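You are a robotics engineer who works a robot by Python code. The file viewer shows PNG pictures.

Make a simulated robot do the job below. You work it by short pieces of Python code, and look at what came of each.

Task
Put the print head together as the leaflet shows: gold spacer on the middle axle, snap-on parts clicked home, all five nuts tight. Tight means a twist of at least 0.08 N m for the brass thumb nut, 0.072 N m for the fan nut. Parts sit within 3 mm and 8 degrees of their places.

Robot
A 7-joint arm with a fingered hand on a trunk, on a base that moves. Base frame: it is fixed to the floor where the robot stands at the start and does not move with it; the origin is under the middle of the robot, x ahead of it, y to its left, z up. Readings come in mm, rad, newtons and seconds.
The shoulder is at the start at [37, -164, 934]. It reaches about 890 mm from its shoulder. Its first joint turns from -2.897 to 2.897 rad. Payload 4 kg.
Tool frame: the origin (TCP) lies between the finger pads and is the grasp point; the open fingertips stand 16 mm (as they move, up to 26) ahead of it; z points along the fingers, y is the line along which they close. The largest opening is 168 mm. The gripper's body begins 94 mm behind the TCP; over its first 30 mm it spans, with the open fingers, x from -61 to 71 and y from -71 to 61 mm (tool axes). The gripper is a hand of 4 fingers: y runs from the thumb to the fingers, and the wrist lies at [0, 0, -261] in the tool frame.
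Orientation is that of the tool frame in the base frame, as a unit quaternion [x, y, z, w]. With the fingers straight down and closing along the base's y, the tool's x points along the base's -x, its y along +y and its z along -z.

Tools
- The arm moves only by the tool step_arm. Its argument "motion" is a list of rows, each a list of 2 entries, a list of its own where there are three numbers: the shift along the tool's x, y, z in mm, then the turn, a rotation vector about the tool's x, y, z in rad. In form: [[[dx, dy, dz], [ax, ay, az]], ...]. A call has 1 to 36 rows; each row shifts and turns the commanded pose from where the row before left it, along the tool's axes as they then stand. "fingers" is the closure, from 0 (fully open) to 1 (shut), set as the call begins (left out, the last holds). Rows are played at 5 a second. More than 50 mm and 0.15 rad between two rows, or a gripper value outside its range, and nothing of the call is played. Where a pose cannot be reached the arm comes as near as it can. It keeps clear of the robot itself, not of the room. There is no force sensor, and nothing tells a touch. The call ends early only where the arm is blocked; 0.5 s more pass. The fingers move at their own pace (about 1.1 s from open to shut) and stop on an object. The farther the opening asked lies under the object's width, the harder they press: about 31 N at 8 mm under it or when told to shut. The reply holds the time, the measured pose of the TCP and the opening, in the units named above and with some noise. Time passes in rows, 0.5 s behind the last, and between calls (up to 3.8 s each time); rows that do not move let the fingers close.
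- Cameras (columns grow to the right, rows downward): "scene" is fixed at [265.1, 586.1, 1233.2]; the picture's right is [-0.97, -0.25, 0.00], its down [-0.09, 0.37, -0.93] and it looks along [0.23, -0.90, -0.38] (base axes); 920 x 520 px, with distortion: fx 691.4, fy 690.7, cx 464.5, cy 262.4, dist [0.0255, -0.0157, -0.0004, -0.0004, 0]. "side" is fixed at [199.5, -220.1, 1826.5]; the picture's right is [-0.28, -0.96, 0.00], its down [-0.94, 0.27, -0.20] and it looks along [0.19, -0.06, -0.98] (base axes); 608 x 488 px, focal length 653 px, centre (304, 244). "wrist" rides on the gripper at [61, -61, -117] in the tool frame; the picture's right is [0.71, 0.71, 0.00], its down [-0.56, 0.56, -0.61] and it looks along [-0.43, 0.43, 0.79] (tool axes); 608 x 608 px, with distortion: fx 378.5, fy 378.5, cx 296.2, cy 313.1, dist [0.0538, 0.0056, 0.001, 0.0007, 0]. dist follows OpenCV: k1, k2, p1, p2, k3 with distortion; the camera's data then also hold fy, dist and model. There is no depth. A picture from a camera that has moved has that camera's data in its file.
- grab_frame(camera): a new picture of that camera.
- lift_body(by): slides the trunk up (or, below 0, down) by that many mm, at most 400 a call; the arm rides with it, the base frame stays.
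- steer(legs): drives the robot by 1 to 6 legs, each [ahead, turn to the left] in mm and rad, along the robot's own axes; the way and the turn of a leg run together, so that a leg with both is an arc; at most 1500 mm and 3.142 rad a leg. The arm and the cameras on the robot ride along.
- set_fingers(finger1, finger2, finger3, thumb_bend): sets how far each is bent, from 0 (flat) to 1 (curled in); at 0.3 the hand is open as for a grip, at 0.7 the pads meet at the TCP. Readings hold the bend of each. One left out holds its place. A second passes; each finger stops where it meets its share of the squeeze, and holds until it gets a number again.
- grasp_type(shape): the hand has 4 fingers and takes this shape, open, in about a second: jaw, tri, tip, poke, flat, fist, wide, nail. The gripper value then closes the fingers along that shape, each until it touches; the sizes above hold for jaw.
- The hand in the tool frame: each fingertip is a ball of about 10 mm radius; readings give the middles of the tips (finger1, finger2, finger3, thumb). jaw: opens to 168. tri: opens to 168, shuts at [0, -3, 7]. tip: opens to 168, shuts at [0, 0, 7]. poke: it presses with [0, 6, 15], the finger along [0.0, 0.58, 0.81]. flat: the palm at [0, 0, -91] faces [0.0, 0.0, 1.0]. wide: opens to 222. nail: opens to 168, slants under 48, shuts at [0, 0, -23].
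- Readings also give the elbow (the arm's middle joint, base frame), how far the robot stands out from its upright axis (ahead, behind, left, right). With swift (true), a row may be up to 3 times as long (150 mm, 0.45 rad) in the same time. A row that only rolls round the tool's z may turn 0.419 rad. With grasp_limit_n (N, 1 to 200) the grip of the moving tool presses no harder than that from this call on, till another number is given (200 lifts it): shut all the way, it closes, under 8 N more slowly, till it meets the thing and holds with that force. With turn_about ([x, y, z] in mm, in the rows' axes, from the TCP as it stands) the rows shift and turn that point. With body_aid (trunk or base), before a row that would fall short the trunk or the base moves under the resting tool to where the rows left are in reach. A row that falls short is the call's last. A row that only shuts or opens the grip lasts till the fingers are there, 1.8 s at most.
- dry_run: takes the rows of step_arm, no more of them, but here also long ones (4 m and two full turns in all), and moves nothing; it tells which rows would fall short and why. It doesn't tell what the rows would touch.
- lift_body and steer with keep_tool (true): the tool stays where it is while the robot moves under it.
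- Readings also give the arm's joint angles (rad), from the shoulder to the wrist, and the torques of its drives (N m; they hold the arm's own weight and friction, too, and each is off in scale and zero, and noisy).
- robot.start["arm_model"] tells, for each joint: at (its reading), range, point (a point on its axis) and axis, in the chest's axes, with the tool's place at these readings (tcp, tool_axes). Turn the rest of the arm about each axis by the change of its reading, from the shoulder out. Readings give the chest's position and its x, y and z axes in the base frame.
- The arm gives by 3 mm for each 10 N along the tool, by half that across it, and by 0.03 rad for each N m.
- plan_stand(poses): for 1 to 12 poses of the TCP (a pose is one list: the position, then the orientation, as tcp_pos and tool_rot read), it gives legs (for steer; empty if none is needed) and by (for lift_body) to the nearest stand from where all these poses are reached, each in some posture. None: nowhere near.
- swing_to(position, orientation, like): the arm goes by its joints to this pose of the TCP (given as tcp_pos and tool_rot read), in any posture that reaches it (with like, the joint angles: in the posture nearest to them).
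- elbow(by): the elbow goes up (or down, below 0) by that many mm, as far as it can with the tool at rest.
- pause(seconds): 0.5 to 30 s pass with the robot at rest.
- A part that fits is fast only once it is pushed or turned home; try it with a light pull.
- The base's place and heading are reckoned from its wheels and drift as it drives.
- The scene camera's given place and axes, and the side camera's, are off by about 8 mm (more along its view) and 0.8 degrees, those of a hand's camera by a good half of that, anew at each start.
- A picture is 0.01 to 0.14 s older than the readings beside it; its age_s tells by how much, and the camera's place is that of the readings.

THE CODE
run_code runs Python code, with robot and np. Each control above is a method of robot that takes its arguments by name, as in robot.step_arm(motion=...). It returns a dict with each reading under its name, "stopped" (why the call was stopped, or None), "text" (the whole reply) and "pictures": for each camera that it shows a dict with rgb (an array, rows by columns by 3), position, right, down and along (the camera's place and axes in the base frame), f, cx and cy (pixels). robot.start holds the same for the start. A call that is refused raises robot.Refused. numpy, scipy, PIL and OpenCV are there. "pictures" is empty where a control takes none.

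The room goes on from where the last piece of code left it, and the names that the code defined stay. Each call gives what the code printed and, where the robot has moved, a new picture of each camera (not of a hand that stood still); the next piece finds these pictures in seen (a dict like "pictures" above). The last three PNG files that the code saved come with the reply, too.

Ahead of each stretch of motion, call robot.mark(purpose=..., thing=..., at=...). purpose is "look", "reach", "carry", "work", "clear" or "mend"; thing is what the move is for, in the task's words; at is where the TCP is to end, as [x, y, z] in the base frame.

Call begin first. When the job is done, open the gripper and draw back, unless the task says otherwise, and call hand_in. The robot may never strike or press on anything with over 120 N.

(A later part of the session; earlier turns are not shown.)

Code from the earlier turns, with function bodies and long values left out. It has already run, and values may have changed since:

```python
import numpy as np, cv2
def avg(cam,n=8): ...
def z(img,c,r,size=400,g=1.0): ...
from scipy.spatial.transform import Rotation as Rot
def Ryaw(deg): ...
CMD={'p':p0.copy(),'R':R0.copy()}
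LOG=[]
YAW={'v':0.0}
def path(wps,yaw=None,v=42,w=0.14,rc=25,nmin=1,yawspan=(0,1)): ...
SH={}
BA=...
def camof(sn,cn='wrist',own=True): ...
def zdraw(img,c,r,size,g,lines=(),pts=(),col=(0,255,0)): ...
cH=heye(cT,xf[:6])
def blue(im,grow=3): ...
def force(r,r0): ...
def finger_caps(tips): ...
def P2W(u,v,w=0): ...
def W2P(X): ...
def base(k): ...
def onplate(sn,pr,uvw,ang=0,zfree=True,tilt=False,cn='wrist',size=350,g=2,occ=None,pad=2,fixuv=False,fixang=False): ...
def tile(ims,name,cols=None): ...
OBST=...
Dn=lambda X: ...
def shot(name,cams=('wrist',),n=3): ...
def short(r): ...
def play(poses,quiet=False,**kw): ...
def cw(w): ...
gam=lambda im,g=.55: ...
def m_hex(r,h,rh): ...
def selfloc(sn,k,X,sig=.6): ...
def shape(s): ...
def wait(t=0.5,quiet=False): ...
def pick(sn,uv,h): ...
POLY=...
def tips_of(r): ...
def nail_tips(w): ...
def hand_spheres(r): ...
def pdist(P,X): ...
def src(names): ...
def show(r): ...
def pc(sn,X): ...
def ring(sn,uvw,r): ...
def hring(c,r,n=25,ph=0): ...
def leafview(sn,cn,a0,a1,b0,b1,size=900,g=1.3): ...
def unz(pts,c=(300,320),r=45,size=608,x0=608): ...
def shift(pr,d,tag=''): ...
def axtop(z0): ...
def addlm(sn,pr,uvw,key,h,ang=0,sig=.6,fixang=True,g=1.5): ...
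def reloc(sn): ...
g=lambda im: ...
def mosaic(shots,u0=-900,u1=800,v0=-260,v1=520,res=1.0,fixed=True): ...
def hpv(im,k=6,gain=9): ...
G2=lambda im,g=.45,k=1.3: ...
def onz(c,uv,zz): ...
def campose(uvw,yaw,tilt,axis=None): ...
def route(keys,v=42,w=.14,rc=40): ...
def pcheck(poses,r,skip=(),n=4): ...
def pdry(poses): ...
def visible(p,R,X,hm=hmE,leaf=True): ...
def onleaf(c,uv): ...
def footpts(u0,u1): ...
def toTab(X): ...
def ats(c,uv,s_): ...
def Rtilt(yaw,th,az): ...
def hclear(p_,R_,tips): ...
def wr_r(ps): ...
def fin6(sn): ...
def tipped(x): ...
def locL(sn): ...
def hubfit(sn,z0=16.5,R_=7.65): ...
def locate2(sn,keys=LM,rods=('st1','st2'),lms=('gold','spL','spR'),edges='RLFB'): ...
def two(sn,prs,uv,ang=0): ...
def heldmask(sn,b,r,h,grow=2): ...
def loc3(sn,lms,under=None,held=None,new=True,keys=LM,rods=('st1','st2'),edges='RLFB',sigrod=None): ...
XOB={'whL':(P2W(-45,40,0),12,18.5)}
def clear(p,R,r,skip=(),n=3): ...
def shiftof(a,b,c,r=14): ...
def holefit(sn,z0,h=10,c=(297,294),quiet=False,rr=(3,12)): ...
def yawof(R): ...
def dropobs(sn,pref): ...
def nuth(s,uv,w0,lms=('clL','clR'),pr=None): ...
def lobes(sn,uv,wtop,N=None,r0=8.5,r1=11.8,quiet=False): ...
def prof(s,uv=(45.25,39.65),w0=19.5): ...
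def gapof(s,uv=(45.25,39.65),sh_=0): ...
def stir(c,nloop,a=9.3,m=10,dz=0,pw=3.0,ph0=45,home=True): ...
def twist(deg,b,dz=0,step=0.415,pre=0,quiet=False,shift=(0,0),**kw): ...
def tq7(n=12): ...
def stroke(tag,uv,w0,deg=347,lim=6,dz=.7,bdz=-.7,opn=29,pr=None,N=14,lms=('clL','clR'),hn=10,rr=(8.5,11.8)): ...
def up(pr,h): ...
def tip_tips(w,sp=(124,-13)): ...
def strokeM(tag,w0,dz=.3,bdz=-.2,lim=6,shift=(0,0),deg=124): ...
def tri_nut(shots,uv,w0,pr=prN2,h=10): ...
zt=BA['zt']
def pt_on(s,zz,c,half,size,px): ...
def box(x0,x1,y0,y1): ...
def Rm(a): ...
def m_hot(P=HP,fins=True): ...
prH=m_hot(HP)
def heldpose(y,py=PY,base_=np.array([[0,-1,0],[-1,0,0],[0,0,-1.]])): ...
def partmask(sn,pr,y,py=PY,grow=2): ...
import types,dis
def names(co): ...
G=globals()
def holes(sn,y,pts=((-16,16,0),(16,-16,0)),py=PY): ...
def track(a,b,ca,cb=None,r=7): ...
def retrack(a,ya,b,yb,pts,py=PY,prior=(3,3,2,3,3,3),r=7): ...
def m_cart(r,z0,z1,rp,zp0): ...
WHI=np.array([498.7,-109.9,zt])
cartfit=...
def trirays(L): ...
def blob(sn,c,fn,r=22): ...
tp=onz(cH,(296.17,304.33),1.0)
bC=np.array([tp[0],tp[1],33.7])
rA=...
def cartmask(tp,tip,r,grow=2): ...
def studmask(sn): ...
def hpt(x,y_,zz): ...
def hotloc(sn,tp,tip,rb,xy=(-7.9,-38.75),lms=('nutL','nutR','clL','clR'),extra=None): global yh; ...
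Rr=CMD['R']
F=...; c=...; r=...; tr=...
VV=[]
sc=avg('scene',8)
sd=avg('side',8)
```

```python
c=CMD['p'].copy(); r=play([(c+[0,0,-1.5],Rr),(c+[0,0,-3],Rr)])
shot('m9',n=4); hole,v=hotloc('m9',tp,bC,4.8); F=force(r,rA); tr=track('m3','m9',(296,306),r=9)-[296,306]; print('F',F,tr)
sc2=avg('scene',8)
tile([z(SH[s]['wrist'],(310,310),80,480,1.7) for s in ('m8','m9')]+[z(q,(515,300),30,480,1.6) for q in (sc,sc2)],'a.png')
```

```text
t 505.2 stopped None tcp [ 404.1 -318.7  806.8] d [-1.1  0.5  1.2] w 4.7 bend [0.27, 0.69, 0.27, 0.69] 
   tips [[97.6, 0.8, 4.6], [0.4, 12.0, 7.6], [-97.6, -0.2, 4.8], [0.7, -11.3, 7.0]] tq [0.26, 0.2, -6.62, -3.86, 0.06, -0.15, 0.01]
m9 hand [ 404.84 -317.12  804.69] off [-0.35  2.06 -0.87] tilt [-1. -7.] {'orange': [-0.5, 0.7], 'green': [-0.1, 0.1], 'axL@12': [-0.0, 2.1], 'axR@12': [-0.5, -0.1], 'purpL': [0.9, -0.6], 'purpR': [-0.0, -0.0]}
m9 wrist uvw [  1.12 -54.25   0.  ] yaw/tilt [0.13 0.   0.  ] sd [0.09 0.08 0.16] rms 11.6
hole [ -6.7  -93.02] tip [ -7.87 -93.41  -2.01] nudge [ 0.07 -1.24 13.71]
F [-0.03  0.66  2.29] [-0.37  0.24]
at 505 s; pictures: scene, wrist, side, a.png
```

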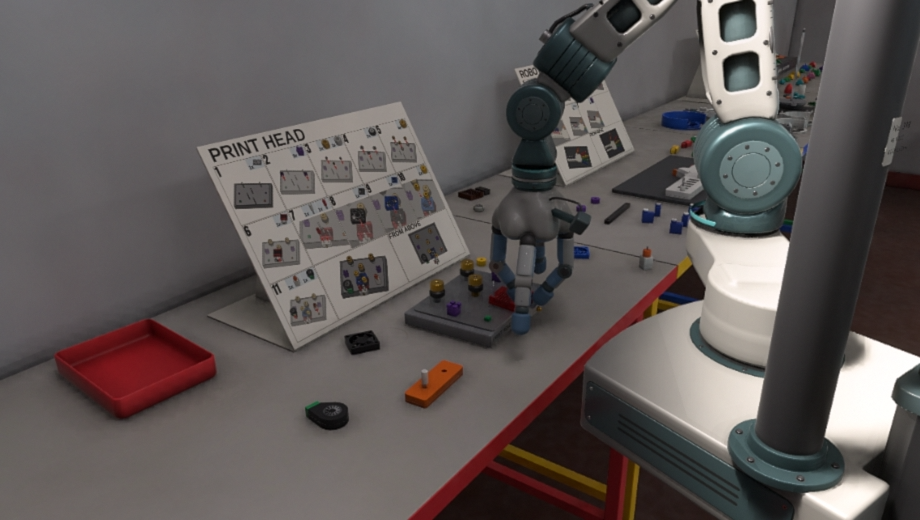

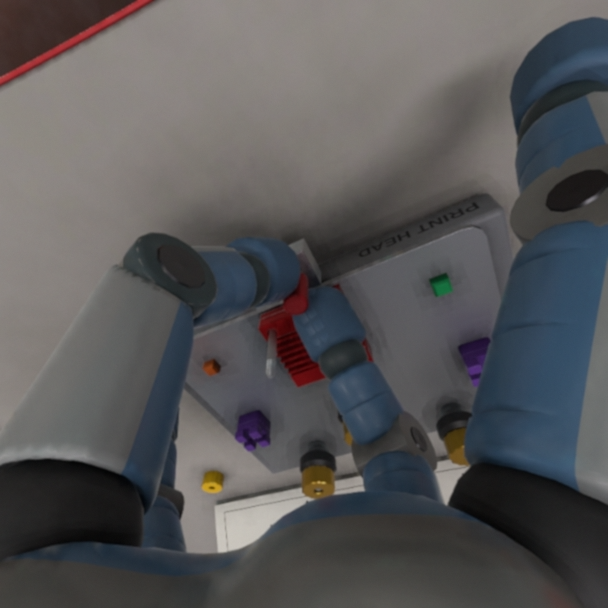

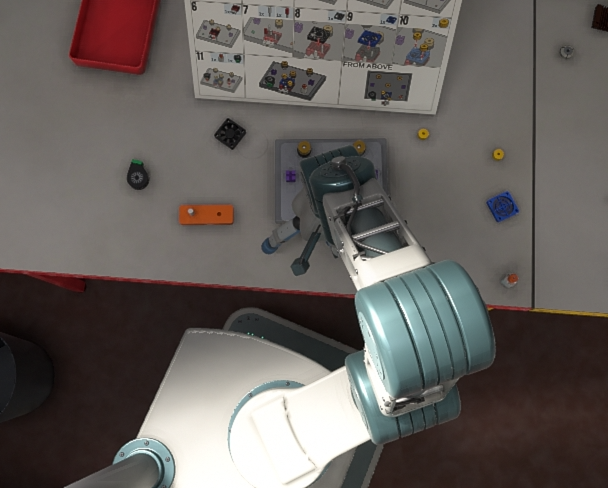

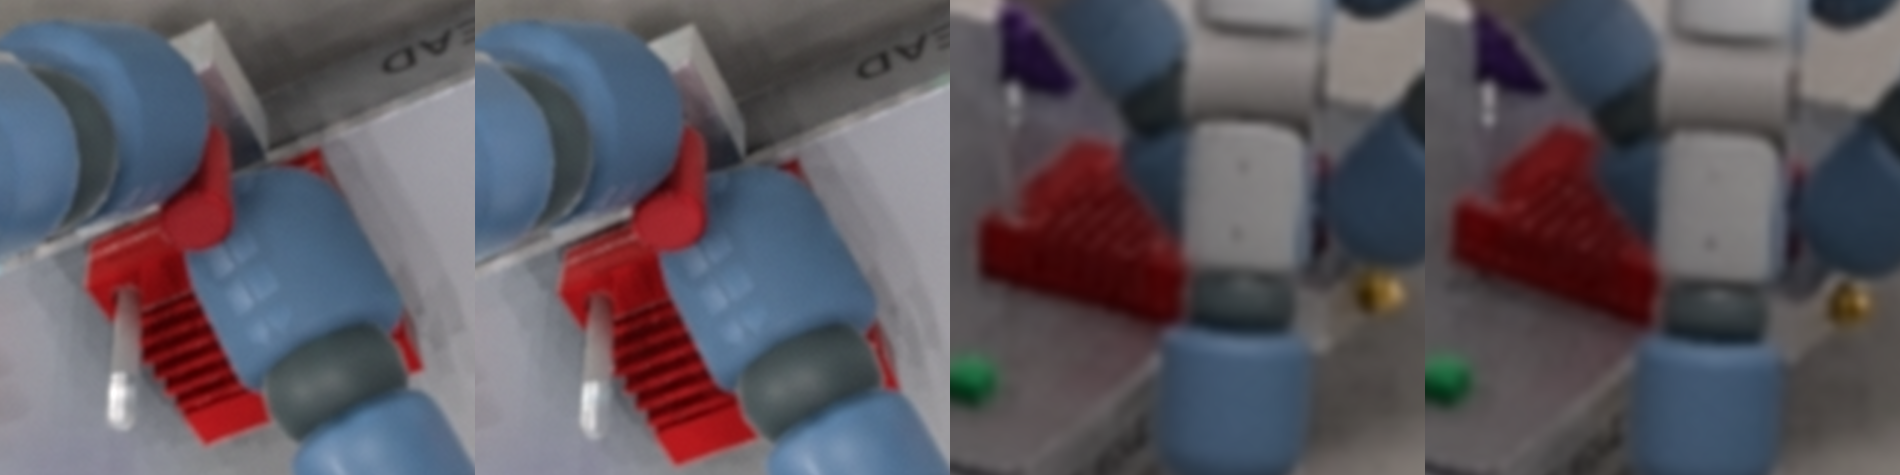

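```python
robot.mark(purpose='clear',thing='heater cartridge',at=[405,-318,840])
c=CMD['p'].copy(); r=play([(c+[0,0,2.2],Rr)]*2,fingers=cw(24),grasp_limit_n=30)
shot('m10',n=6); sc3=avg('scene',8)
p,R,V=loc3('m10',('nutL','nutR','clL','clR'),None,None,new=False,rods=(),edges='RLB')
im=SH['m10']['wrist']
tile([z(im,(300,300),80,560,1.7),zdraw(im,(300,285),40,560,1.7,[ring('m10',(-7.4,-93.6,w_),4.65) for w_ in (12,32)]),z(sc3,(515,300),30,560,1.6)],'a.png')
```

```text
t 506.1 stopped None tcp [ 404.1 -318.9  807.2] d [-1.1  0.3 -0.6] w 23.8 bend [0.18, 0.64, 0.19, 0.64] 
   tips [[108.9, -0.6, -0.9], [0.4, 21.2, 6.7], [-108.7, 0.3, -0.3], [-0.3, -20.3, 7.2]] tq [0.6, -0.03, -6.98, -4.55, 0.05, -0.01, -0.01]
m10 hand [ 404.87 -316.95  805.64] off [-0.32  2.24 -2.11] tilt [-4. -8.] {'orange': [-0.7, 0.9], 'green': [-0.2, 0.3], 'axL@12': [1.2, -0.2], 'axR@12': [-0.5, 0.2], 'purpL': [0.3, -0.3], 'purpR': [-0.1, 0.2]}
at 506 s; pictures: scene, wrist, side, a.png
```

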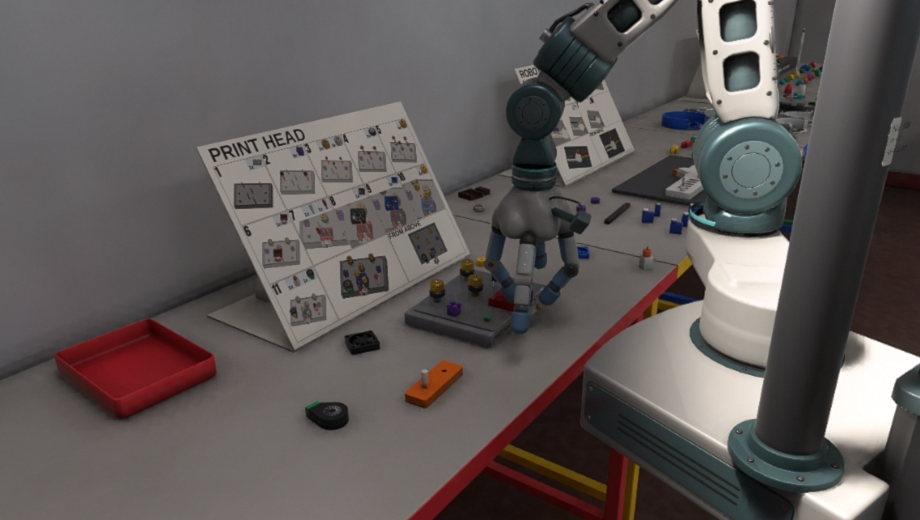

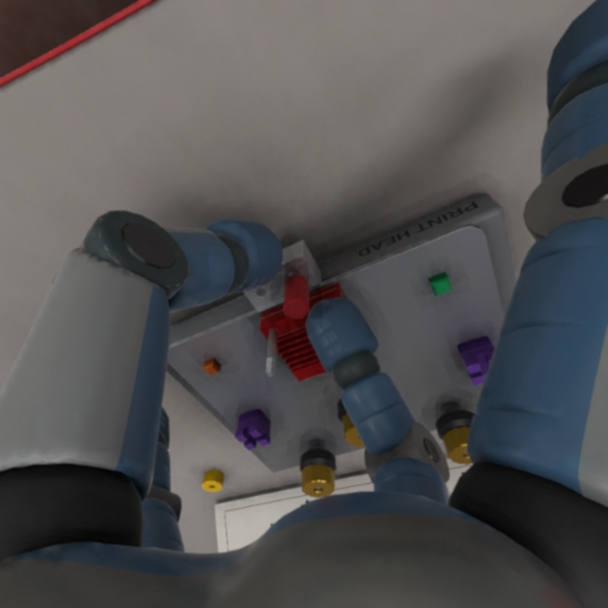

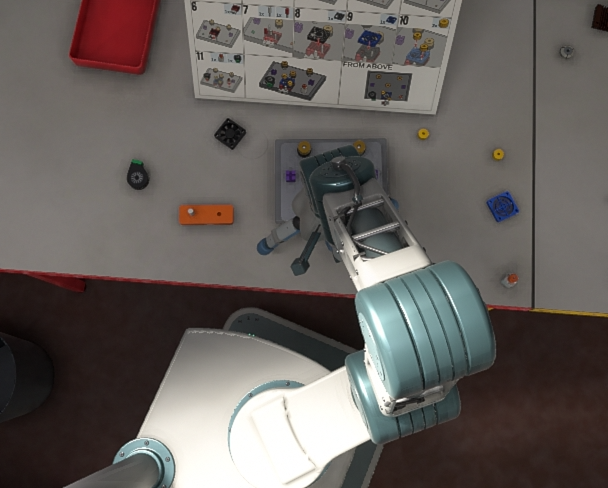

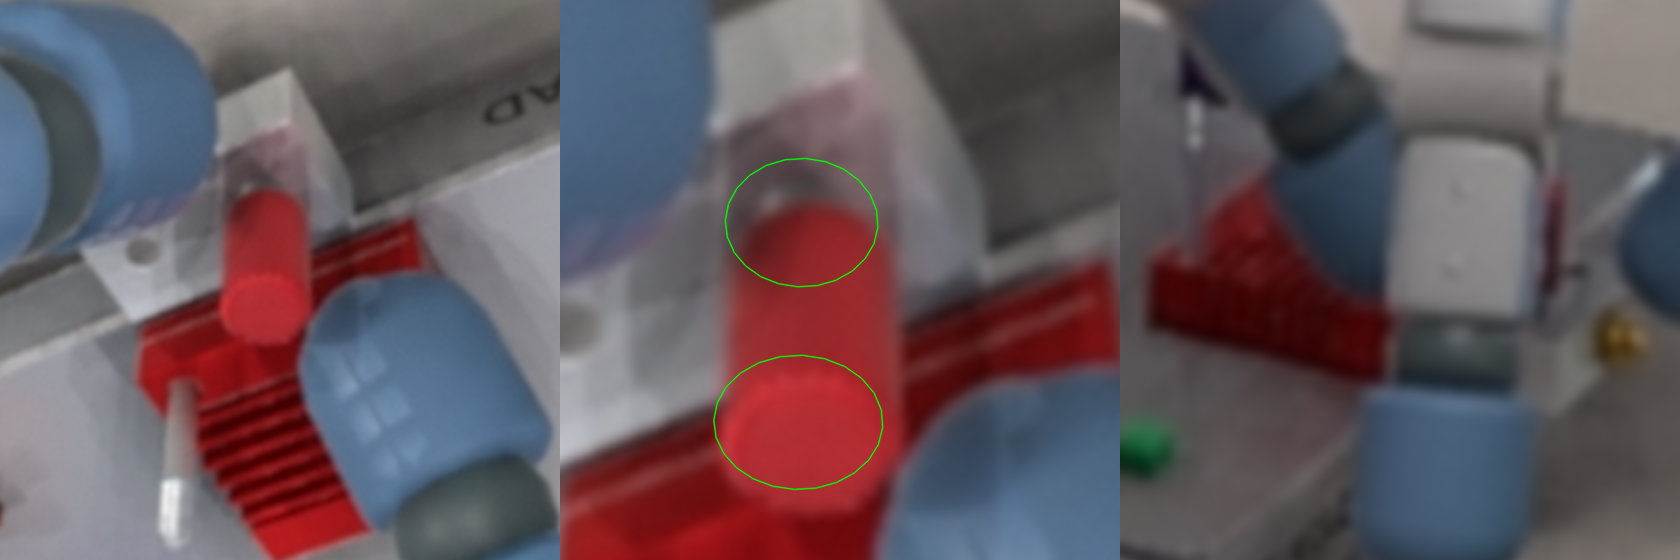

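```python
XOB['redM']=(P2W(-7.4,-93.6,0),4.7,34.5)
L=[]; VV=[]
for s in ('m1','m2','c6','i8','i5'):
    c=camof(s); q=blob(s,c.proj(WHI+[0,0,36]),lambda W:W.min(-1),r=14); L.append((c.t,c.ray(q))); VV.append(zdraw(SH[s]['wrist'],q,28,300,1.1,pts=[q]))
X,e=trirays(L); print(X-[0,0,zt],e); tile(VV,'a.png')
for wt in (36.5,39):
  for y_ in (-95,-90,-85,-82,-78,-74,-70): print(wt,y_,clear(P2W(9.6,-93.5,wt),Ryaw(y_),tip_tips(3.5,(98,5)),('blockM','sinkM'),2),clear(P2W(9.6,-93.5,wt),Ryaw(y_),tip_tips(14,(110,0)),('blockM','sinkM'),2))
```

```text
[ 498.58 -110.18   35.79] [1.0, 0.4, 0.87, 0.5, 0.59]
36.5 -95 [(-3.4, 'st2'), (3.3, 'redM')] [(-3.5, 'st2'), (6.6, 'redM')]
36.5 -90 [(-1.8, 'st2'), (2.2, 'redM')] [(-1.8, 'st2'), (5.4, 'redM')]
36.5 -85 [(-0.1, 'st2'), (1.2, 'redM')] [(-0.1, 'st2'), (4.1, 'redM')]
36.5 -82 [(0.5, 'redM'), (0.9, 'st2')] [(0.9, 'st2'), (3.3, 'redM')]
36.5 -78 [(-0.4, 'redM'), (2.2, 'st2')] [(2.2, 'redM'), (2.2, 'st2')]
36.5 -74 [(-1.3, 'redM'), (3.3, 'st2')] [(1.2, 'redM'), (3.5, 'st2')]
36.5 -70 [(-2.2, 'redM'), (4.2, 'st2')] [(0.1, 'redM'), (4.9, 'st2')]
39 -95 [(-3.4, 'st2'), (3.3, 'redM')] [(-3.5, 'st2'), (6.6, 'redM')]
39 -90 [(-1.8, 'st2'), (2.2, 'redM')] [(-1.8, 'st2'), (5.4, 'redM')]
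39 -85 [(-0.1, 'st2'), (1.2, 'redM')] [(-0.1, 'st2'), (4.1, 'redM')]
39 -82 [(0.5, 'redM'), (0.9, 'st2')] [(0.9, 'st2'), (3.3, 'redM')]
39 -78 [(-0.4, 'redM'), (2.2, 'st2')] [(2.2, 'redM'), (2.2, 'st2')]
39 -74 [(-1.3, 'redM'), (3.3, 'st2')] [(1.2, 'redM'), (3.5, 'st2')]
39 -70 [(-2.2, 'redM'), (4.2, 'st2')] [(0.1, 'redM'), (4.9, 'st2')]
at 506 s; pictures: a.png
```

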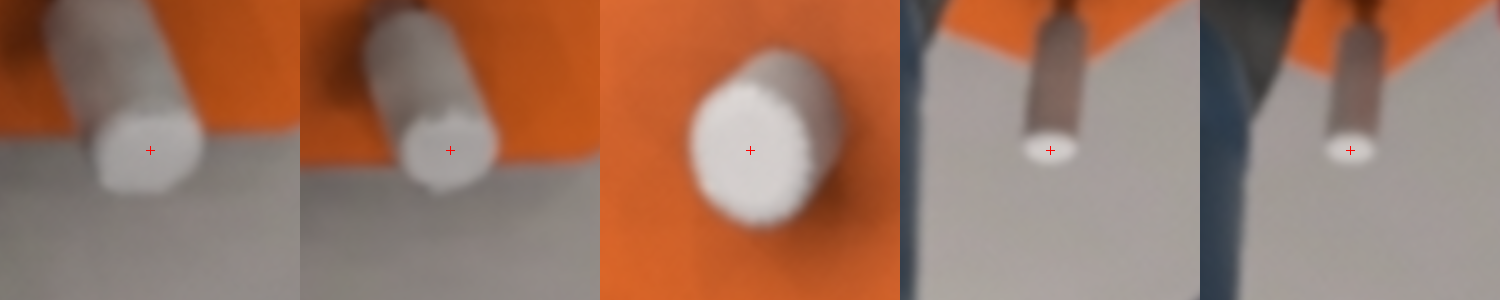

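```python
for wt in (40.5,42,44):
  print(wt,[(y_,[q for q in clear(P2W(9.6,-93.5,wt),Ryaw(y_),tip_tips(3.5,(98,5)),('blockM','sinkM'),2)],clear(P2W(9.6,-93.5,wt),Ryaw(y_),tip_tips(12,(98,5)),('blockM','sinkM'),1)[0][0]) for y_ in (-92,-88,-84,-80)])
print([(A.round(1).tolist(),B.round(1).tolist(),rad) for A,B,rad in finger_caps(tip_tips(3.5))][5:10])
def lean(y_,a): return Ryaw(y_)@Rot.from_rotvec([0,np.radians(a),0]).as_matrix()
del lean
print(type(G.get('lean')), [k for k,f in G.items() if isinstance(f,types.FunctionType) and 'lean' in names(f.__code__)])
```

```text
40.5 [(-92, [(-2.5, 'st2'), (2.7, 'redM')], -2.3), (-88, [(-1.1, 'st2'), (1.8, 'redM')], -1.1), (-84, [(0.2, 'st2'), (1.0, 'redM')], 0.2), (-80, [(0.1, 'redM'), (1.5, 'st2')], 1.5)]
42 [(-92, [(-2.4, 'st2'), (2.7, 'redM')], -2.3), (-88, [(-1.1, 'st2'), (1.8, 'redM')], -1.1), (-84, [(0.2, 'st2'), (1.0, 'redM')], 0.2), (-80, [(0.1, 'redM'), (1.5, 'st2')], 1.5)]
44 [(-92, [(-2.2, 'st2'), (2.9, 'redM')], -2.3), (-88, [(-0.9, 'st2'), (2.0, 'redM')], -1.1), (-84, [(0.4, 'st2'), (1.2, 'redM')], 0.2), (-80, [(0.3, 'redM'), (1.7, 'st2')], 1.5)]
[([0.0, 47.2, -34.6], [0.0, 47.2, -34.6], 14.5), ([0.0, 47.2, -34.6], [0.0, 23.8, -6.0], 11.0), ([0.0, 24.0, -4.5], [0.0, 14.0, 7.0], 12.0), ([-45.0, 0.0, -96.0], [-92.3, 0.0, -58.0], 13.0), ([-92.3, 0.0, -58.0], [-92.3, 0.0, -58.0], 14.5)]
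<class 'NoneType'> ['e_']
at 506 s; pictures: none, as the robot has not moved
```

```python
print(XOB); print(OBST); print(POLY)
for l in LOG[-22:]:
    r=l['r']; print(np.round(l['cmd'][0],1), round(yawof(l['cmd'][1]),1), np.round(r['tcp_pos'],1), r.get('opening'), r.get('time'))
print(list(SH.keys())[-25:])
print(LOG[-1]['r']['text'])
```

```text
{'whL': (array([ 544.79, -318.3 ,  773.  ]), 12, 18.5), 'whM': (array([ 494.09, -350.78,  773.  ]), 12, 18.5), 'whR': (array([ 520.4 , -404.94,  773.  ]), 12, 18.5), 'nutR': (array([ 520.4 , -404.94,  773.  ]), 10.2, 31), 'nutL': (array([ 544.79, -318.3 ,  773.  ]), 10.2, 31), 'nutM': (array([ 494.09, -350.78,  773.  ]), 10.2, 31), 'redM': (array([ 406.  , -318.29,  773.  ]), 4.7, 34.5)}
{'yn1': (9, 11), 'yn2': (9, 11), 'guard': (28, 9), 'white': (3.8, 35), 'probe': (13, 45), 'axL': (3, 31), 'axR': (3, 31), 'axM': (3, 31), 'st1': (2.1, 40.5), 'st2': (2.1, 40.5), 'purpL': (11, 17), 'purpR': (11, 17), 'green': (5, 7), 'orange': (5, 7)}
{'holder': ([(467, -168.8), (496.5, -178.3), (520, -91.9), (490.7, -84)], 12), 'fan': ([(591, -203), (619, -234), (649, -211), (621, -180)], 10), 'blower': ([(568, -45), (580, -56), (612, -51), (623, -34), (590, -17), (575, -22)], 14), 'oldwheel': (array([[ 596.9 , -830.6 ],
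       [ 606.78, -829.43],
       [ 612.94, -821.61],
       [ 611.76, -811.73],
       [ 603.95, -805.57],
       [ 594.07, -806.75],
       [ 587.91, -814.56],
       [ 589.08, -824.44]]), 10), 'foot': (array([[ 556.38, -561.24],
       [ 734.11, -624.78],
       [ 879.06, -230.62],
       [ 703.55, -167.69]]), 2.5), 'tray': (array([[ 977.4 ,  -47.41],
       [ 925.38, -165.74],
       [ 773.06,  -97.92],
       [ 828.51,   21.52]]), 28), 'sinkM': ([array([ 466.77, -321.27]), array([ 455.38, -361.7 ]), array([ 414.95, -350.32]), array([ 426.34, -309.89])], 36.5), 'blockM': ([array([ 416.69, -312.05]), array([ 407.85, -343.43]), array([ 390.53, -338.55]), array([ 399.36, -307.18])], 36.5)}
[660.7 -98.4 768.4] -108.1 [ 659.7 -100.5  767.6] None None
[660.7 -98.4 768.4] -108.1 [658.3 -99.2 768.6] None None
[660.7 -98.4 790.4] -108.1 [659.8 -98.9 787.6] None None
[660.7 -98.4 767.6] -108.1 [659.4 -99.3 766.8] None None
[660.7 -98.4 794.1] -108.1 [661.5 -99.6 792.1] None None
[ 433.8 -334.   835.1] -15.1 [ 431.9 -335.3  834.1] None None
[ 434.1 -334.   833.5] -15.4 [ 432.3 -336.1  833.9] None None
[ 434.3 -333.8  828.5] -15.4 [ 432.4 -334.7  828.3] None None
[ 433.8 -334.   811.5] -15.4 [ 432.  -335.1  811.5] None None
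[ 433.5 -333.9  791.5] -15.4 [ 433.1 -337.1  792.4] None None
[ 433.5 -333.9  791.5] -15.4 [ 433.  -337.   792.1] None None
[ 433.5 -333.9  836.5] -15.4 [ 432.  -335.7  836.2] None None
[ 486.3 -153.6  787. ] -62.0 [ 486.8 -154.7  786.1] None None
[ 486.3 -153.6  815. ] -62.0 [ 485.1 -155.7  812.3] None None
[ 405.5 -317.4  825. ] -88.0 [ 404.8 -319.6  824.8] None None
[ 405.6 -318.4  822.2] -88.0 [ 403.5 -318.6  822.3] None None
[ 405.6 -319.6  821.6] -88.0 [ 404.9 -320.8  820.9] None None
[ 405.2 -319.5  818.1] -88.0 [ 404.6 -321.7  817.7] None None
[ 405.2 -319.2  814.1] -88.0 [ 403.3 -318.8  813.9] None None
[ 405.2 -319.2  808.6] -88.0 [ 404.3 -320.8  807.1] None None
[ 405.2 -319.2  805.6] -88.0 [ 404.1 -318.7  806.8] None None
[ 405.2 -319.2  807.8] -88.0 [ 404.1 -318.9  807.2] None None
['j21', 'j22g', 'j23', 'j24', 'k1', 'k2', 'k3', 'k4', 'k5', 'k6', 'k7', 'k8', 'k9', 'k10', 'k11', 'm1', 'm2', 'm3', 'm4', 'm5', 'm6', 'm7', 'm8', 'm9', 'm10']
time_s: 506.1
tcp_pos: [404.1, -318.9, 807.2]
tool_rot: [0.694, 0.72, -0.005, 0.002]
grip_width: 23.8
shape: tip
bend: [0.18, 0.64, 0.19, 0.64]
fingertips: [[108.9, -0.6, -0.9], [0.4, 21.2, 6.7], [-108.7, 0.3, -0.3], [-0.3, -20.3, 7.2]]
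joint angles: [0.717, -1.442, 0.073, 2.412, 0.01, 0.66, -0.003]
joint torques: [0.6, -0.03, -6.98, -4.55, 0.05, -0.01, -0.01]
elbow: [202.1, -324.4, 1272.2]
joints allow a turn about the tool's z of: [2.967, -2.967]
trunk travel left (down, up): [-497.0, 93.0]
robot x, y, heading: [74.2, -128.3, -0.684]
stands out: [467.0, 259.0, 267.0, 267.0]
chest position: [72.8, -124.3, 1013.3]
chest axes: [[0.7733, -0.634, 0.0], [0.634, 0.7733, 0.0], [0.0, 0.0, 1.0]]
at 506 s; pictures: none, as the robot has not moved
```

```python
from PIL import Image
ims=[SH[k]['wrist'] for k in ('m1','m2','m3','m10')]
print(type(ims[0]), ims[0].keys() if isinstance(ims[0],dict) else ims[0].shape)
def rgbof(x): return x['rgb'] if isinstance(x,dict) else x
A=np.vstack([np.hstack([rgbof(ims[0]),rgbof(ims[1])]),np.hstack([rgbof(ims[2]),rgbof(ims[3])])])
Image.fromarray(np.clip(A,0,255).astype(np.uint8)).save('a.png')
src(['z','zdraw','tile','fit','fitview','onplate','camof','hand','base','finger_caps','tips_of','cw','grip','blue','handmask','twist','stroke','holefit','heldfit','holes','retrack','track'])
```

```text
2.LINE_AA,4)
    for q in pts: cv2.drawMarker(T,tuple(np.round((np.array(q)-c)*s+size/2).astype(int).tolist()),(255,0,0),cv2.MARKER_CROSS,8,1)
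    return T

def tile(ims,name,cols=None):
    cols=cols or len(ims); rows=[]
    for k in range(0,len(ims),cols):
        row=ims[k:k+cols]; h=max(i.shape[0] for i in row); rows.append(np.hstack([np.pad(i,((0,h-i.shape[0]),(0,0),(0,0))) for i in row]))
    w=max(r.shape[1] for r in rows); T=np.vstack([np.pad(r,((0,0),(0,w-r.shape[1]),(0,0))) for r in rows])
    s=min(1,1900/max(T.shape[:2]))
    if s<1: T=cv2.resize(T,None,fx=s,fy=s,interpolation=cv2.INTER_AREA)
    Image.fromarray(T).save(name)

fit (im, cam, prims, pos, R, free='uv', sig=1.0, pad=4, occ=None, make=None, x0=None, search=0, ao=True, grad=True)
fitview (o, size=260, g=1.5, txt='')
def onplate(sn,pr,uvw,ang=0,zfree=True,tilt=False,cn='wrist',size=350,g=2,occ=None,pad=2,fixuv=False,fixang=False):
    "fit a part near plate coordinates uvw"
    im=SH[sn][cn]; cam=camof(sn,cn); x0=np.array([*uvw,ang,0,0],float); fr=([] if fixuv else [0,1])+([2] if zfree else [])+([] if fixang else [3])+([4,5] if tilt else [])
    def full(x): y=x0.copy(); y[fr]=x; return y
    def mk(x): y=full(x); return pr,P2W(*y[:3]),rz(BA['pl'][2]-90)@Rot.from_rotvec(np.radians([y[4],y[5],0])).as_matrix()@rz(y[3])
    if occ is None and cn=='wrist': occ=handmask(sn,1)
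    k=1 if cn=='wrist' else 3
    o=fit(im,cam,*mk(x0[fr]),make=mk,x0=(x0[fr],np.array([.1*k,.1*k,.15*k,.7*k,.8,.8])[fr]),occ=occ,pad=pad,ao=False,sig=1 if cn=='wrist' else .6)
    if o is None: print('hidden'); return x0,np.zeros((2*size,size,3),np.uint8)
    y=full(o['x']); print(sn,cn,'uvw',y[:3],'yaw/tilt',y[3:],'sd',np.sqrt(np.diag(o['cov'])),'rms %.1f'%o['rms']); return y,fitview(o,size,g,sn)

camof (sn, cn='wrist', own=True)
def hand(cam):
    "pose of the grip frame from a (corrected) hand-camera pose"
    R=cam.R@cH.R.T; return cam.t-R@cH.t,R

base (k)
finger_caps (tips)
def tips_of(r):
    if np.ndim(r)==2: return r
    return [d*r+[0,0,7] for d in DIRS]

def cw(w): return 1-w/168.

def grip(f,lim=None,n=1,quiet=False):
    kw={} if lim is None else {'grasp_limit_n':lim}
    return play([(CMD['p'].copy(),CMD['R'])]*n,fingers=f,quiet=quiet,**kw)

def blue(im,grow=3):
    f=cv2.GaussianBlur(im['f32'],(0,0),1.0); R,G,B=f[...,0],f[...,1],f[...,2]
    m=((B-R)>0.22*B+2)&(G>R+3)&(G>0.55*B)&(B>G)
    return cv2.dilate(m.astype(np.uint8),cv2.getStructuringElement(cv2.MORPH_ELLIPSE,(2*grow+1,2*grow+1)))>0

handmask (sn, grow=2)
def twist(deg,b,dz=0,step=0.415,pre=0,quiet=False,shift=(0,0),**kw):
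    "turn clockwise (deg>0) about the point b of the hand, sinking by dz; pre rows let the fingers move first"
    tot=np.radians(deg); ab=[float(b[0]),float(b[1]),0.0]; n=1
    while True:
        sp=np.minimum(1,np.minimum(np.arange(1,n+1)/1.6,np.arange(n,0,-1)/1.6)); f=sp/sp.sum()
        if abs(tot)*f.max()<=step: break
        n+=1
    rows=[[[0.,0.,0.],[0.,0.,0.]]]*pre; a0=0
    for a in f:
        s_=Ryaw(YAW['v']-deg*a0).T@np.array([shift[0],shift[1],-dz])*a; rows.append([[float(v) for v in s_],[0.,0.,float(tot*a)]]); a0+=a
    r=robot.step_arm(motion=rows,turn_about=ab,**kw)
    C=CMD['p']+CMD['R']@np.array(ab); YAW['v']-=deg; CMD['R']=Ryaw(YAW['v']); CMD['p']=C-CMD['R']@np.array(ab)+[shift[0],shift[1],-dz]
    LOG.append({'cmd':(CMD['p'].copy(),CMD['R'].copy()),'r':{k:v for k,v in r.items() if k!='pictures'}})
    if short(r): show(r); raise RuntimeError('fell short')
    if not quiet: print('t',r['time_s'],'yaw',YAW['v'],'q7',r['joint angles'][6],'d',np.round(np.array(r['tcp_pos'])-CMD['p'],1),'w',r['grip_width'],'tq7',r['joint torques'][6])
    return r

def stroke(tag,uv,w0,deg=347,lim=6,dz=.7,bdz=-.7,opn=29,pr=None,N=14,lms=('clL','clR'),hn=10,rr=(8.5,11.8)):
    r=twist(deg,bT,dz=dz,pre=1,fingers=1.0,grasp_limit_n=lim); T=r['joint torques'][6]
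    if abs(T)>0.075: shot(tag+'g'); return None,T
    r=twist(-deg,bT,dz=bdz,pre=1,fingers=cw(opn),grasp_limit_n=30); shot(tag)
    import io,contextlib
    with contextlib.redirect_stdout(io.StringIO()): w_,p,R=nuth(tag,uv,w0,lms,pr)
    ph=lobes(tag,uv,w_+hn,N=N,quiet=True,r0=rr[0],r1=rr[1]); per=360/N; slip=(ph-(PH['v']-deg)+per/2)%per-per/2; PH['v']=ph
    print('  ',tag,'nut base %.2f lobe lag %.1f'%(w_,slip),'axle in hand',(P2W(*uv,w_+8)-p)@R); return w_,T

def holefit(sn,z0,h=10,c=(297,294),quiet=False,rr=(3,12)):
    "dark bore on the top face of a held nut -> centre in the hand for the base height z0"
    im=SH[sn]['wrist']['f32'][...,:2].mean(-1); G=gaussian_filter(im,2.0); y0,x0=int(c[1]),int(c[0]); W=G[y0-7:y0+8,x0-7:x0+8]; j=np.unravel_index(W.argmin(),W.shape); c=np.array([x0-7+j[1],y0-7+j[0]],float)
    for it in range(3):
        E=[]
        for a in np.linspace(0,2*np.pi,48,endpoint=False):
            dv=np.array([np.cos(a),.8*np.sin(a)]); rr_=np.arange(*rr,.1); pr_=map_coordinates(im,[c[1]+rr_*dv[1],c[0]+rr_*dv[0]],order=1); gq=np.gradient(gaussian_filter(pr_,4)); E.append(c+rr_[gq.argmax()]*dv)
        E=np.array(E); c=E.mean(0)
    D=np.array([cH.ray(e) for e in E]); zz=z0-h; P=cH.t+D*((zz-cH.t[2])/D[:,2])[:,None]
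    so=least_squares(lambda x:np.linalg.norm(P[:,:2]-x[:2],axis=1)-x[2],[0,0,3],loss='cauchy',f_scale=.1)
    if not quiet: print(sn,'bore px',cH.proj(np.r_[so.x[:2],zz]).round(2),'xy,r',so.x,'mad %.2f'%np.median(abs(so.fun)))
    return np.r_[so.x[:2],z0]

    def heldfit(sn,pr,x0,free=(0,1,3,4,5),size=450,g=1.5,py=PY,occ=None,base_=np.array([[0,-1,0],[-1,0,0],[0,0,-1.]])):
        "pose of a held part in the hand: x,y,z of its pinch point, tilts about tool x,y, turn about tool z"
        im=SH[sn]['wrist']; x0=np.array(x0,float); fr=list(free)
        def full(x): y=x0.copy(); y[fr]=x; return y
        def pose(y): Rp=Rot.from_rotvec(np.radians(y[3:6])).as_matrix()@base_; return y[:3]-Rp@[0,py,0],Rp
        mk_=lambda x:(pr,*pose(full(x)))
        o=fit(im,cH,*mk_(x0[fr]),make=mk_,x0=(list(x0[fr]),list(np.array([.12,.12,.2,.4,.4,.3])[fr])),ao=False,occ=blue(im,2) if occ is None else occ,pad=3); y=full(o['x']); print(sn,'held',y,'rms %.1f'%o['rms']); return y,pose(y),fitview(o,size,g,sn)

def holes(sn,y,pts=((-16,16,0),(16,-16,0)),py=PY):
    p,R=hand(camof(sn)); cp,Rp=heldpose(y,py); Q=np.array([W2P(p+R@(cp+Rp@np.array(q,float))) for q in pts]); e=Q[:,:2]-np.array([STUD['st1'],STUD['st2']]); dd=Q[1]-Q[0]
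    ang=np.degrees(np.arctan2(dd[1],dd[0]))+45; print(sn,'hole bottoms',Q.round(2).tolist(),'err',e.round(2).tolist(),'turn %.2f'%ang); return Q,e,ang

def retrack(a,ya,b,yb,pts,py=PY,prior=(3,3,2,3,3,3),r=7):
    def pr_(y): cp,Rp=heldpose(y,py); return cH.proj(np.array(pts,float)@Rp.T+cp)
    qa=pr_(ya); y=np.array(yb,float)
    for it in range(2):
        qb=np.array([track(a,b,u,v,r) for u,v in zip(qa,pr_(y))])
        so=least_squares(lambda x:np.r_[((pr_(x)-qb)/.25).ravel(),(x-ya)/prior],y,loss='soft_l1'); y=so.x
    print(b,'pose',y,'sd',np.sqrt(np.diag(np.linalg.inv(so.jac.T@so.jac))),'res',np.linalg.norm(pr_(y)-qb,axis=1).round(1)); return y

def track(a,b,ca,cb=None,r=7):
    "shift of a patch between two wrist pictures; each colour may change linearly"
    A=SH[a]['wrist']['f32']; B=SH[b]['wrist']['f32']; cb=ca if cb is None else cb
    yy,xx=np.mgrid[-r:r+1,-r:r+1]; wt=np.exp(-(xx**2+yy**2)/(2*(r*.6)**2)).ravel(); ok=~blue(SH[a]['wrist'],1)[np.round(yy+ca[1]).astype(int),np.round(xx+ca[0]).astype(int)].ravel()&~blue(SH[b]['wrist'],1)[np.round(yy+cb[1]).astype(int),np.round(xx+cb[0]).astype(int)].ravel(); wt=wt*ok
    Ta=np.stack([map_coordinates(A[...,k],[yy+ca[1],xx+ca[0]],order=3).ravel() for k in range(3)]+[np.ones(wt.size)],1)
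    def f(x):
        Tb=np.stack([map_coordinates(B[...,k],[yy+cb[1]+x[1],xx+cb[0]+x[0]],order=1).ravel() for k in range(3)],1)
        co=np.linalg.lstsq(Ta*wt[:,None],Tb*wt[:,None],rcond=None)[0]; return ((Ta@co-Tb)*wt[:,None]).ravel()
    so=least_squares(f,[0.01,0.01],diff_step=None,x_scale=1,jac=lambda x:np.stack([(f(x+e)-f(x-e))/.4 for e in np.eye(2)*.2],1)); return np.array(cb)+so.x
at 506 s; pictures: a.png
```

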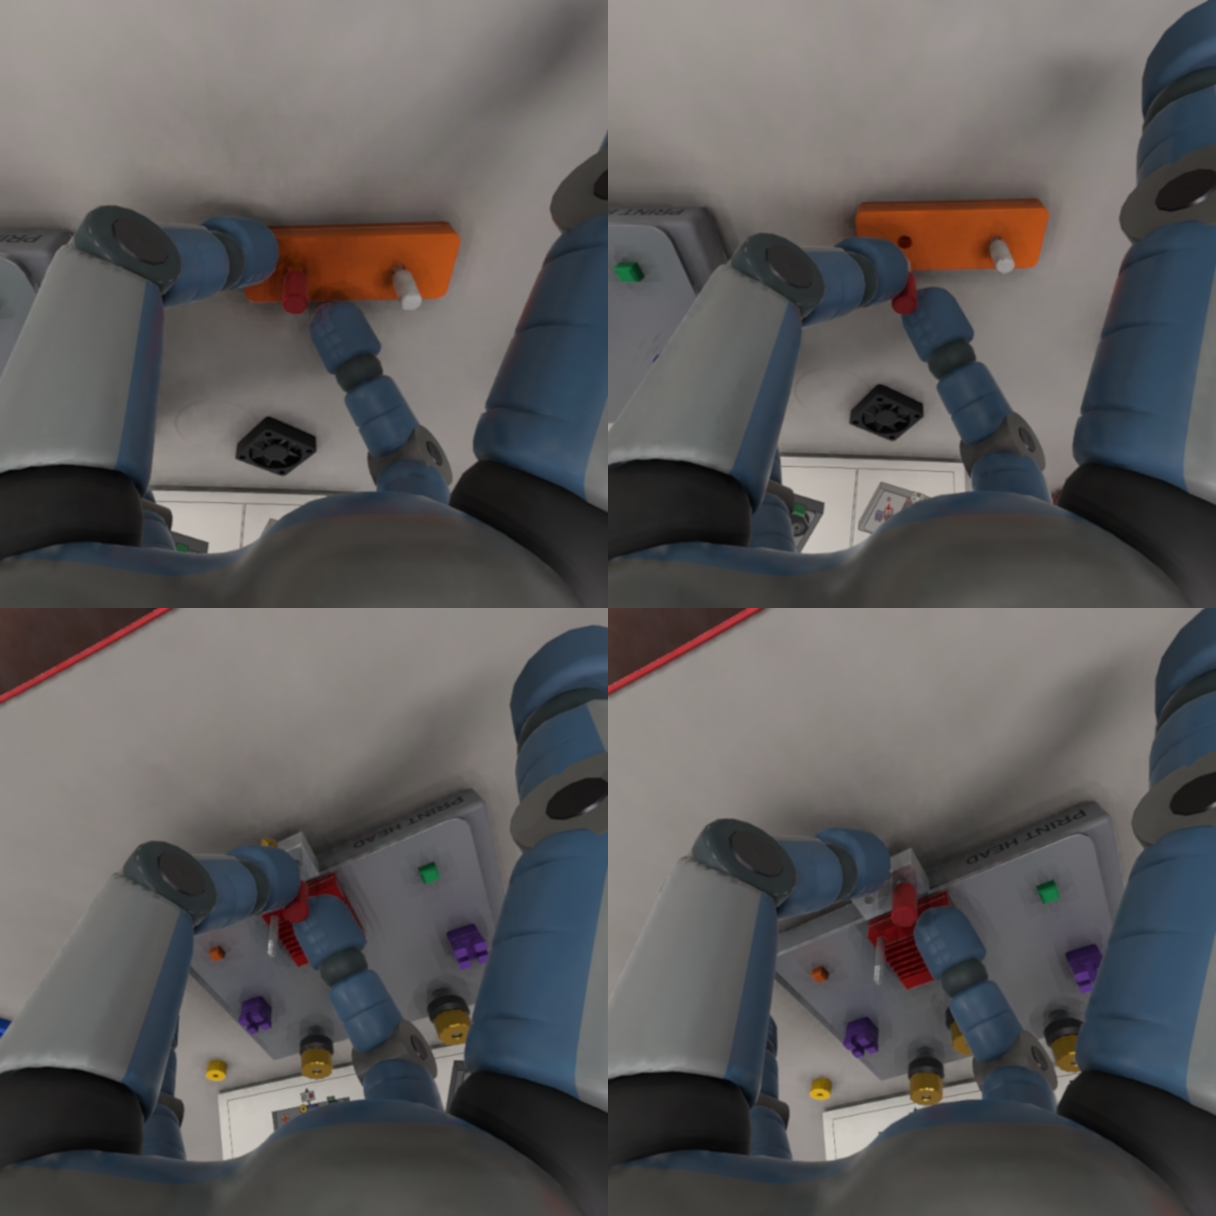

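```python
print(base('white'), BA['white'] if 'white' in BA else None)
Tw=np.array([498.6,-110.2,zt+38.8]); tgt=Tw-np.array([0.0,1.3,-2.0])
poses,y1=path([CMD['p']+[0,0,40],[tgt[0],tgt[1],tgt[2]+42],tgt],yaw=-82,rc=22,yawspan=(.15,.8))
print(len(poses),pcheck(poses,tip_tips(24,(108,-1)),skip=('redM',)), pcheck(poses[2:],tip_tips(24,(108,-1))))
print(pdry(poses))
robot.mark(purpose='reach',thing='thermistor',at=[float(v) for v in tgt])
r=play(poses); YAW['v']=y1
shot('n1'); 
Image.fromarray(SH['n1']['wrist']['rgb']).save('a.png')
```

```text
[ 499.2  -109.5   748.47] None
9 [(7.1, 'sinkM'), (8.1, 'white'), (8.6, 'st1'), (8.8, 'holder')] [(7.4, 'redM'), (8.1, 'white'), (8.8, 'holder'), (15.4, 'st1')]
every row is in reach
t 508.4 stopped None tcp [ 496.6 -113.4  787.3] d [-2.  -1.9 -2. ] w 24.5 bend [0.04, 0.64, 0.04, 0.64] 
   tips [[124.0, 0.3, -13.0], [-0.7, 22.2, 7.2], [-124.6, -0.2, -13.1], [0.5, -21.7, 7.0]] tq [0.86, -0.07, -10.77, -4.38, -0.09, -0.13, -0.05]
at 508 s; pictures: scene, wrist, side, a.png
```

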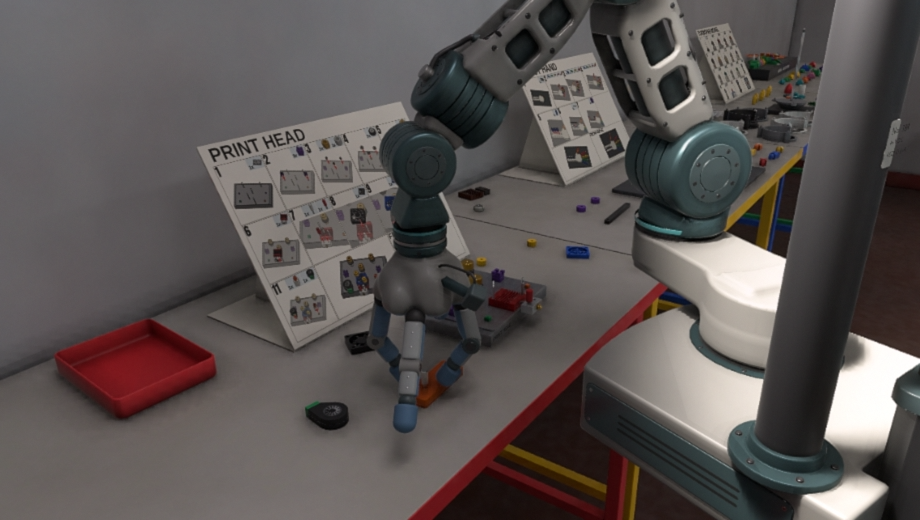

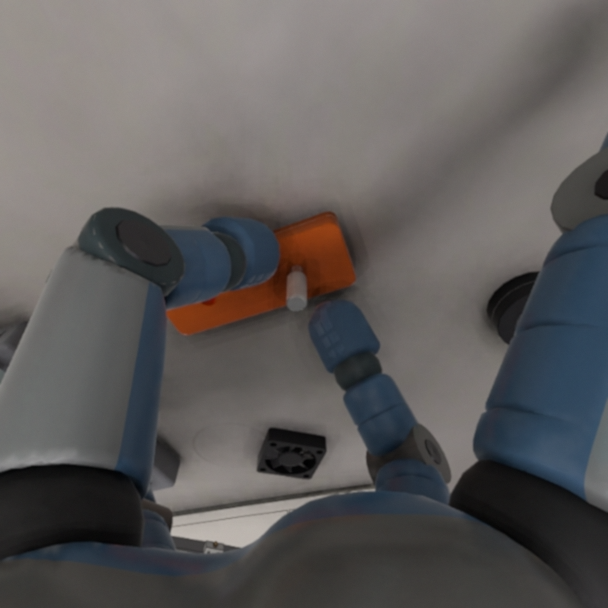

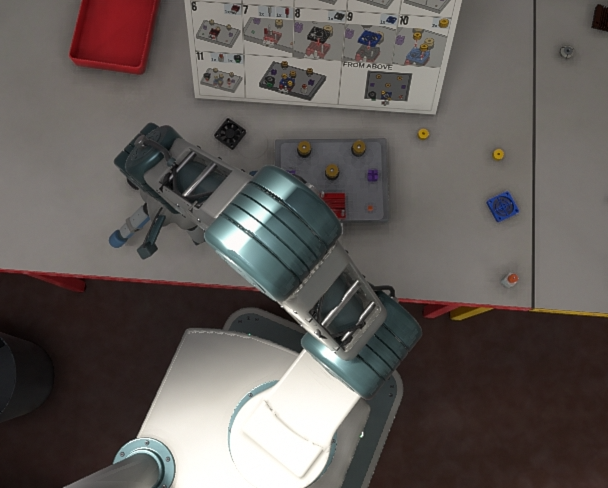

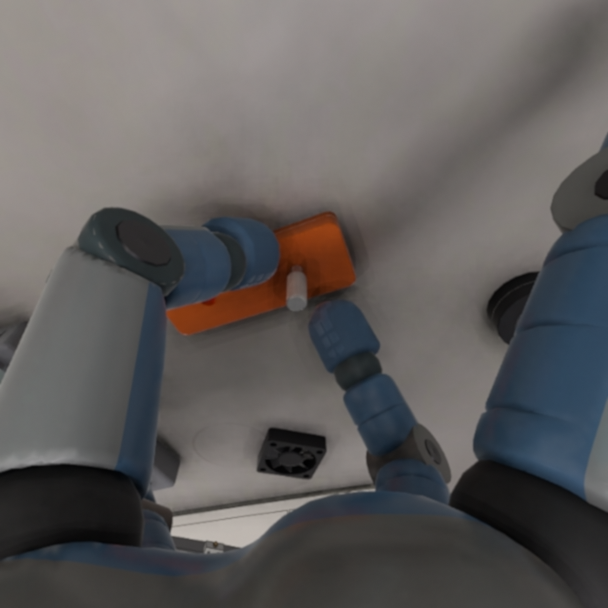

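```python
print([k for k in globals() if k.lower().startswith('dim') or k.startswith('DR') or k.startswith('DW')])
import inspect
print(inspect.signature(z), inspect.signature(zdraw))
im=SH['n1']['wrist']
def crop(im,c,half,s=8,g=1.0):
    f=im['f32'] if isinstance(im,dict) else im
    M=np.array([[s,0,(half-c[0])*s],[0,s,(half-c[1])*s]],float)
    return np.clip(cv2.warpAffine(f,M,(int(2*half*s),int(2*half*s)),flags=cv2.INTER_CUBIC)*g,0,255).astype(np.uint8)
for zz in (2,3,4): print(zz,cH.proj(np.array([0,0,zz])), cH.proj(np.array([0,0,zz+18])),cH.proj(np.array([0,0,zz+24])))
tile([crop(im,(297,285),40,8,1.5),crop(SH['m1']['wrist'],(297,285),40,8,1.5)],'a.png')
```

```text
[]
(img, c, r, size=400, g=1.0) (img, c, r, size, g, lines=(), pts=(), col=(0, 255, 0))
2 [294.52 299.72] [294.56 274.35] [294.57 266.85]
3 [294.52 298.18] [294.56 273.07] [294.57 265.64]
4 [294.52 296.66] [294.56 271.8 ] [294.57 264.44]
at 508 s; pictures: a.png
```

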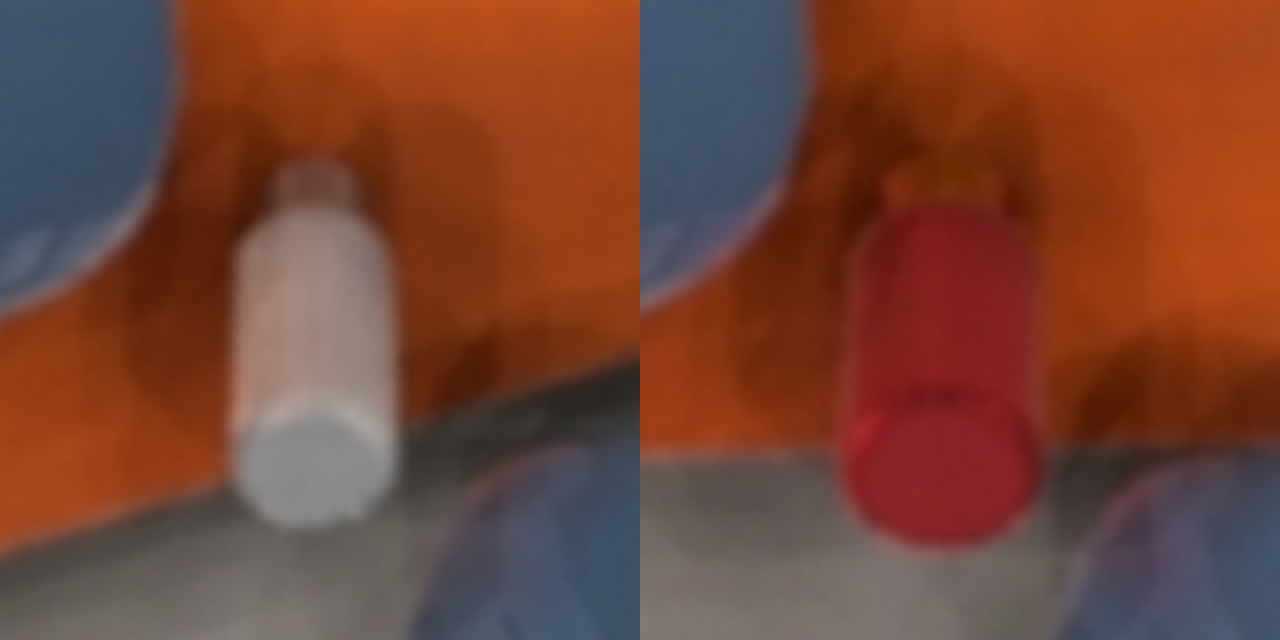

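```python
for zz in (1,2,3,4): print(zz,onz(cH,(296.25,302.75),zz))
print('red',onz(cH,(294.75,303.5),0.7))
V=[]
for L in (16,17,18):
    y,v=cartfit('n1',[-.5,1.5,3,0,0],(3.75,L,2,4.5),free=(0,1,2)); V.append(v)
y,v=cartfit('m1',[-.5,.5,1,0,0],(4.6,17,3,4.5),free=(0,1,2)); V.append(v)
tile(V,'a.png')
print(W2P(np.array(LOG[-1]['r']['tcp_pos'])), [ (k,globals()[k]) for k in ('tp','tip','yc','yr') if k in globals()])
```

```text
1 [-0.03  0.97  1.  ]
2 [-0.56  1.5   2.  ]
3 [-1.09  2.04  3.  ]
4 [-1.62  2.57  4.  ]
red [-0.53  0.66  0.7 ]
n1 top [ 3.81 -2.94 -6.8 ] tilt [0. 0.] rms 5.3
n1 top [ 2.02 -1.16 -3.57] tilt [0. 0.] rms 5.7
n1 top [ 1.39 -0.55 -2.87] tilt [0. 0.] rms 6.1
m1 top [ 4.16 -3.81 -7.47] tilt [0. 0.] rms 4.8
[-229.18  -61.92   14.3 ] [('tp', array([-0.59,  1.49,  1.  ]))]
at 508 s; pictures: a.png
```

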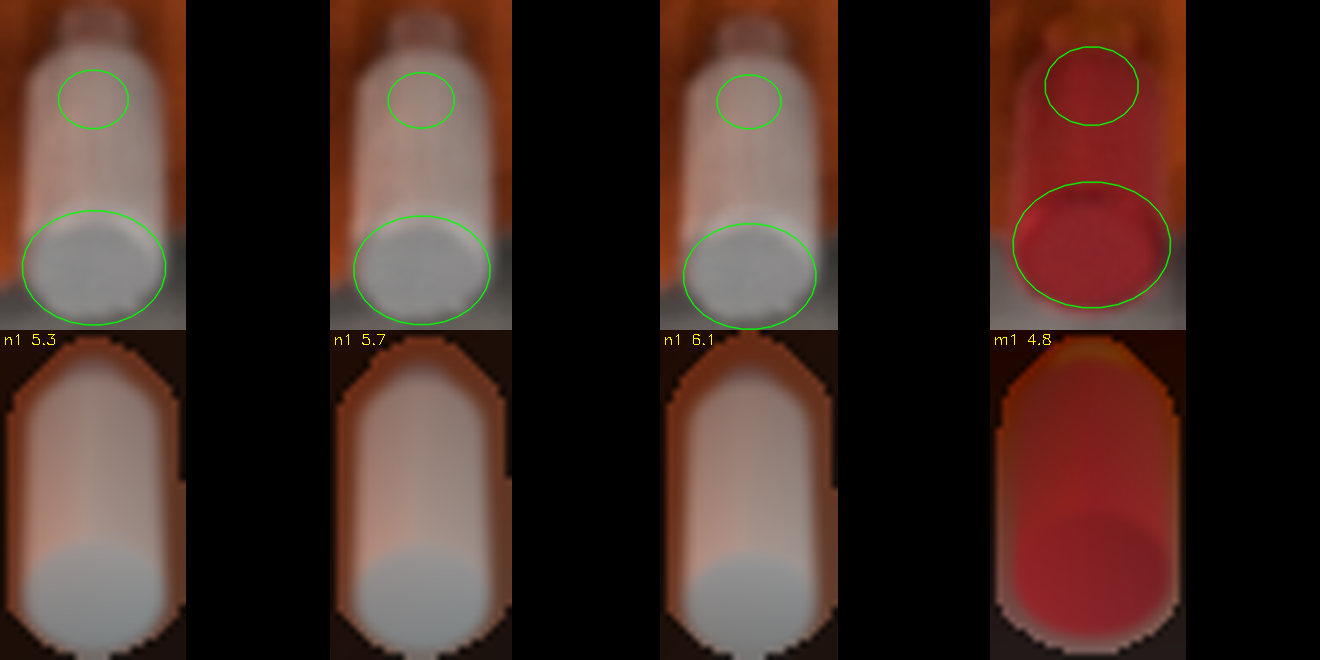

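```python
tile([crop(SH[k]['wrist'],(297,280),45,6,1.5) for k in ('m2','m3','m4','m5','m6','m7')],'a.png',3)
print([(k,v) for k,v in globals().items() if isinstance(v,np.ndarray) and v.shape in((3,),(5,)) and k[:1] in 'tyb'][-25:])
```

```text
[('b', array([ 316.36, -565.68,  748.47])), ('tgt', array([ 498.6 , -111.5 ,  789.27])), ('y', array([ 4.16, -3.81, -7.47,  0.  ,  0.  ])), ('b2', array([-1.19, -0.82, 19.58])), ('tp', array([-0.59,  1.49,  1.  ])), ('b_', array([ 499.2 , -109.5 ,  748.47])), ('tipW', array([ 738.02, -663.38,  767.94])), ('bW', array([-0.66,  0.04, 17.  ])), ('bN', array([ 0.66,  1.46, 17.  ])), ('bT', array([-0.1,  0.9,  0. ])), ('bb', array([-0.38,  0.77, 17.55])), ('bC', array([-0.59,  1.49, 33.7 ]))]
at 508 s; pictures: a.png
```

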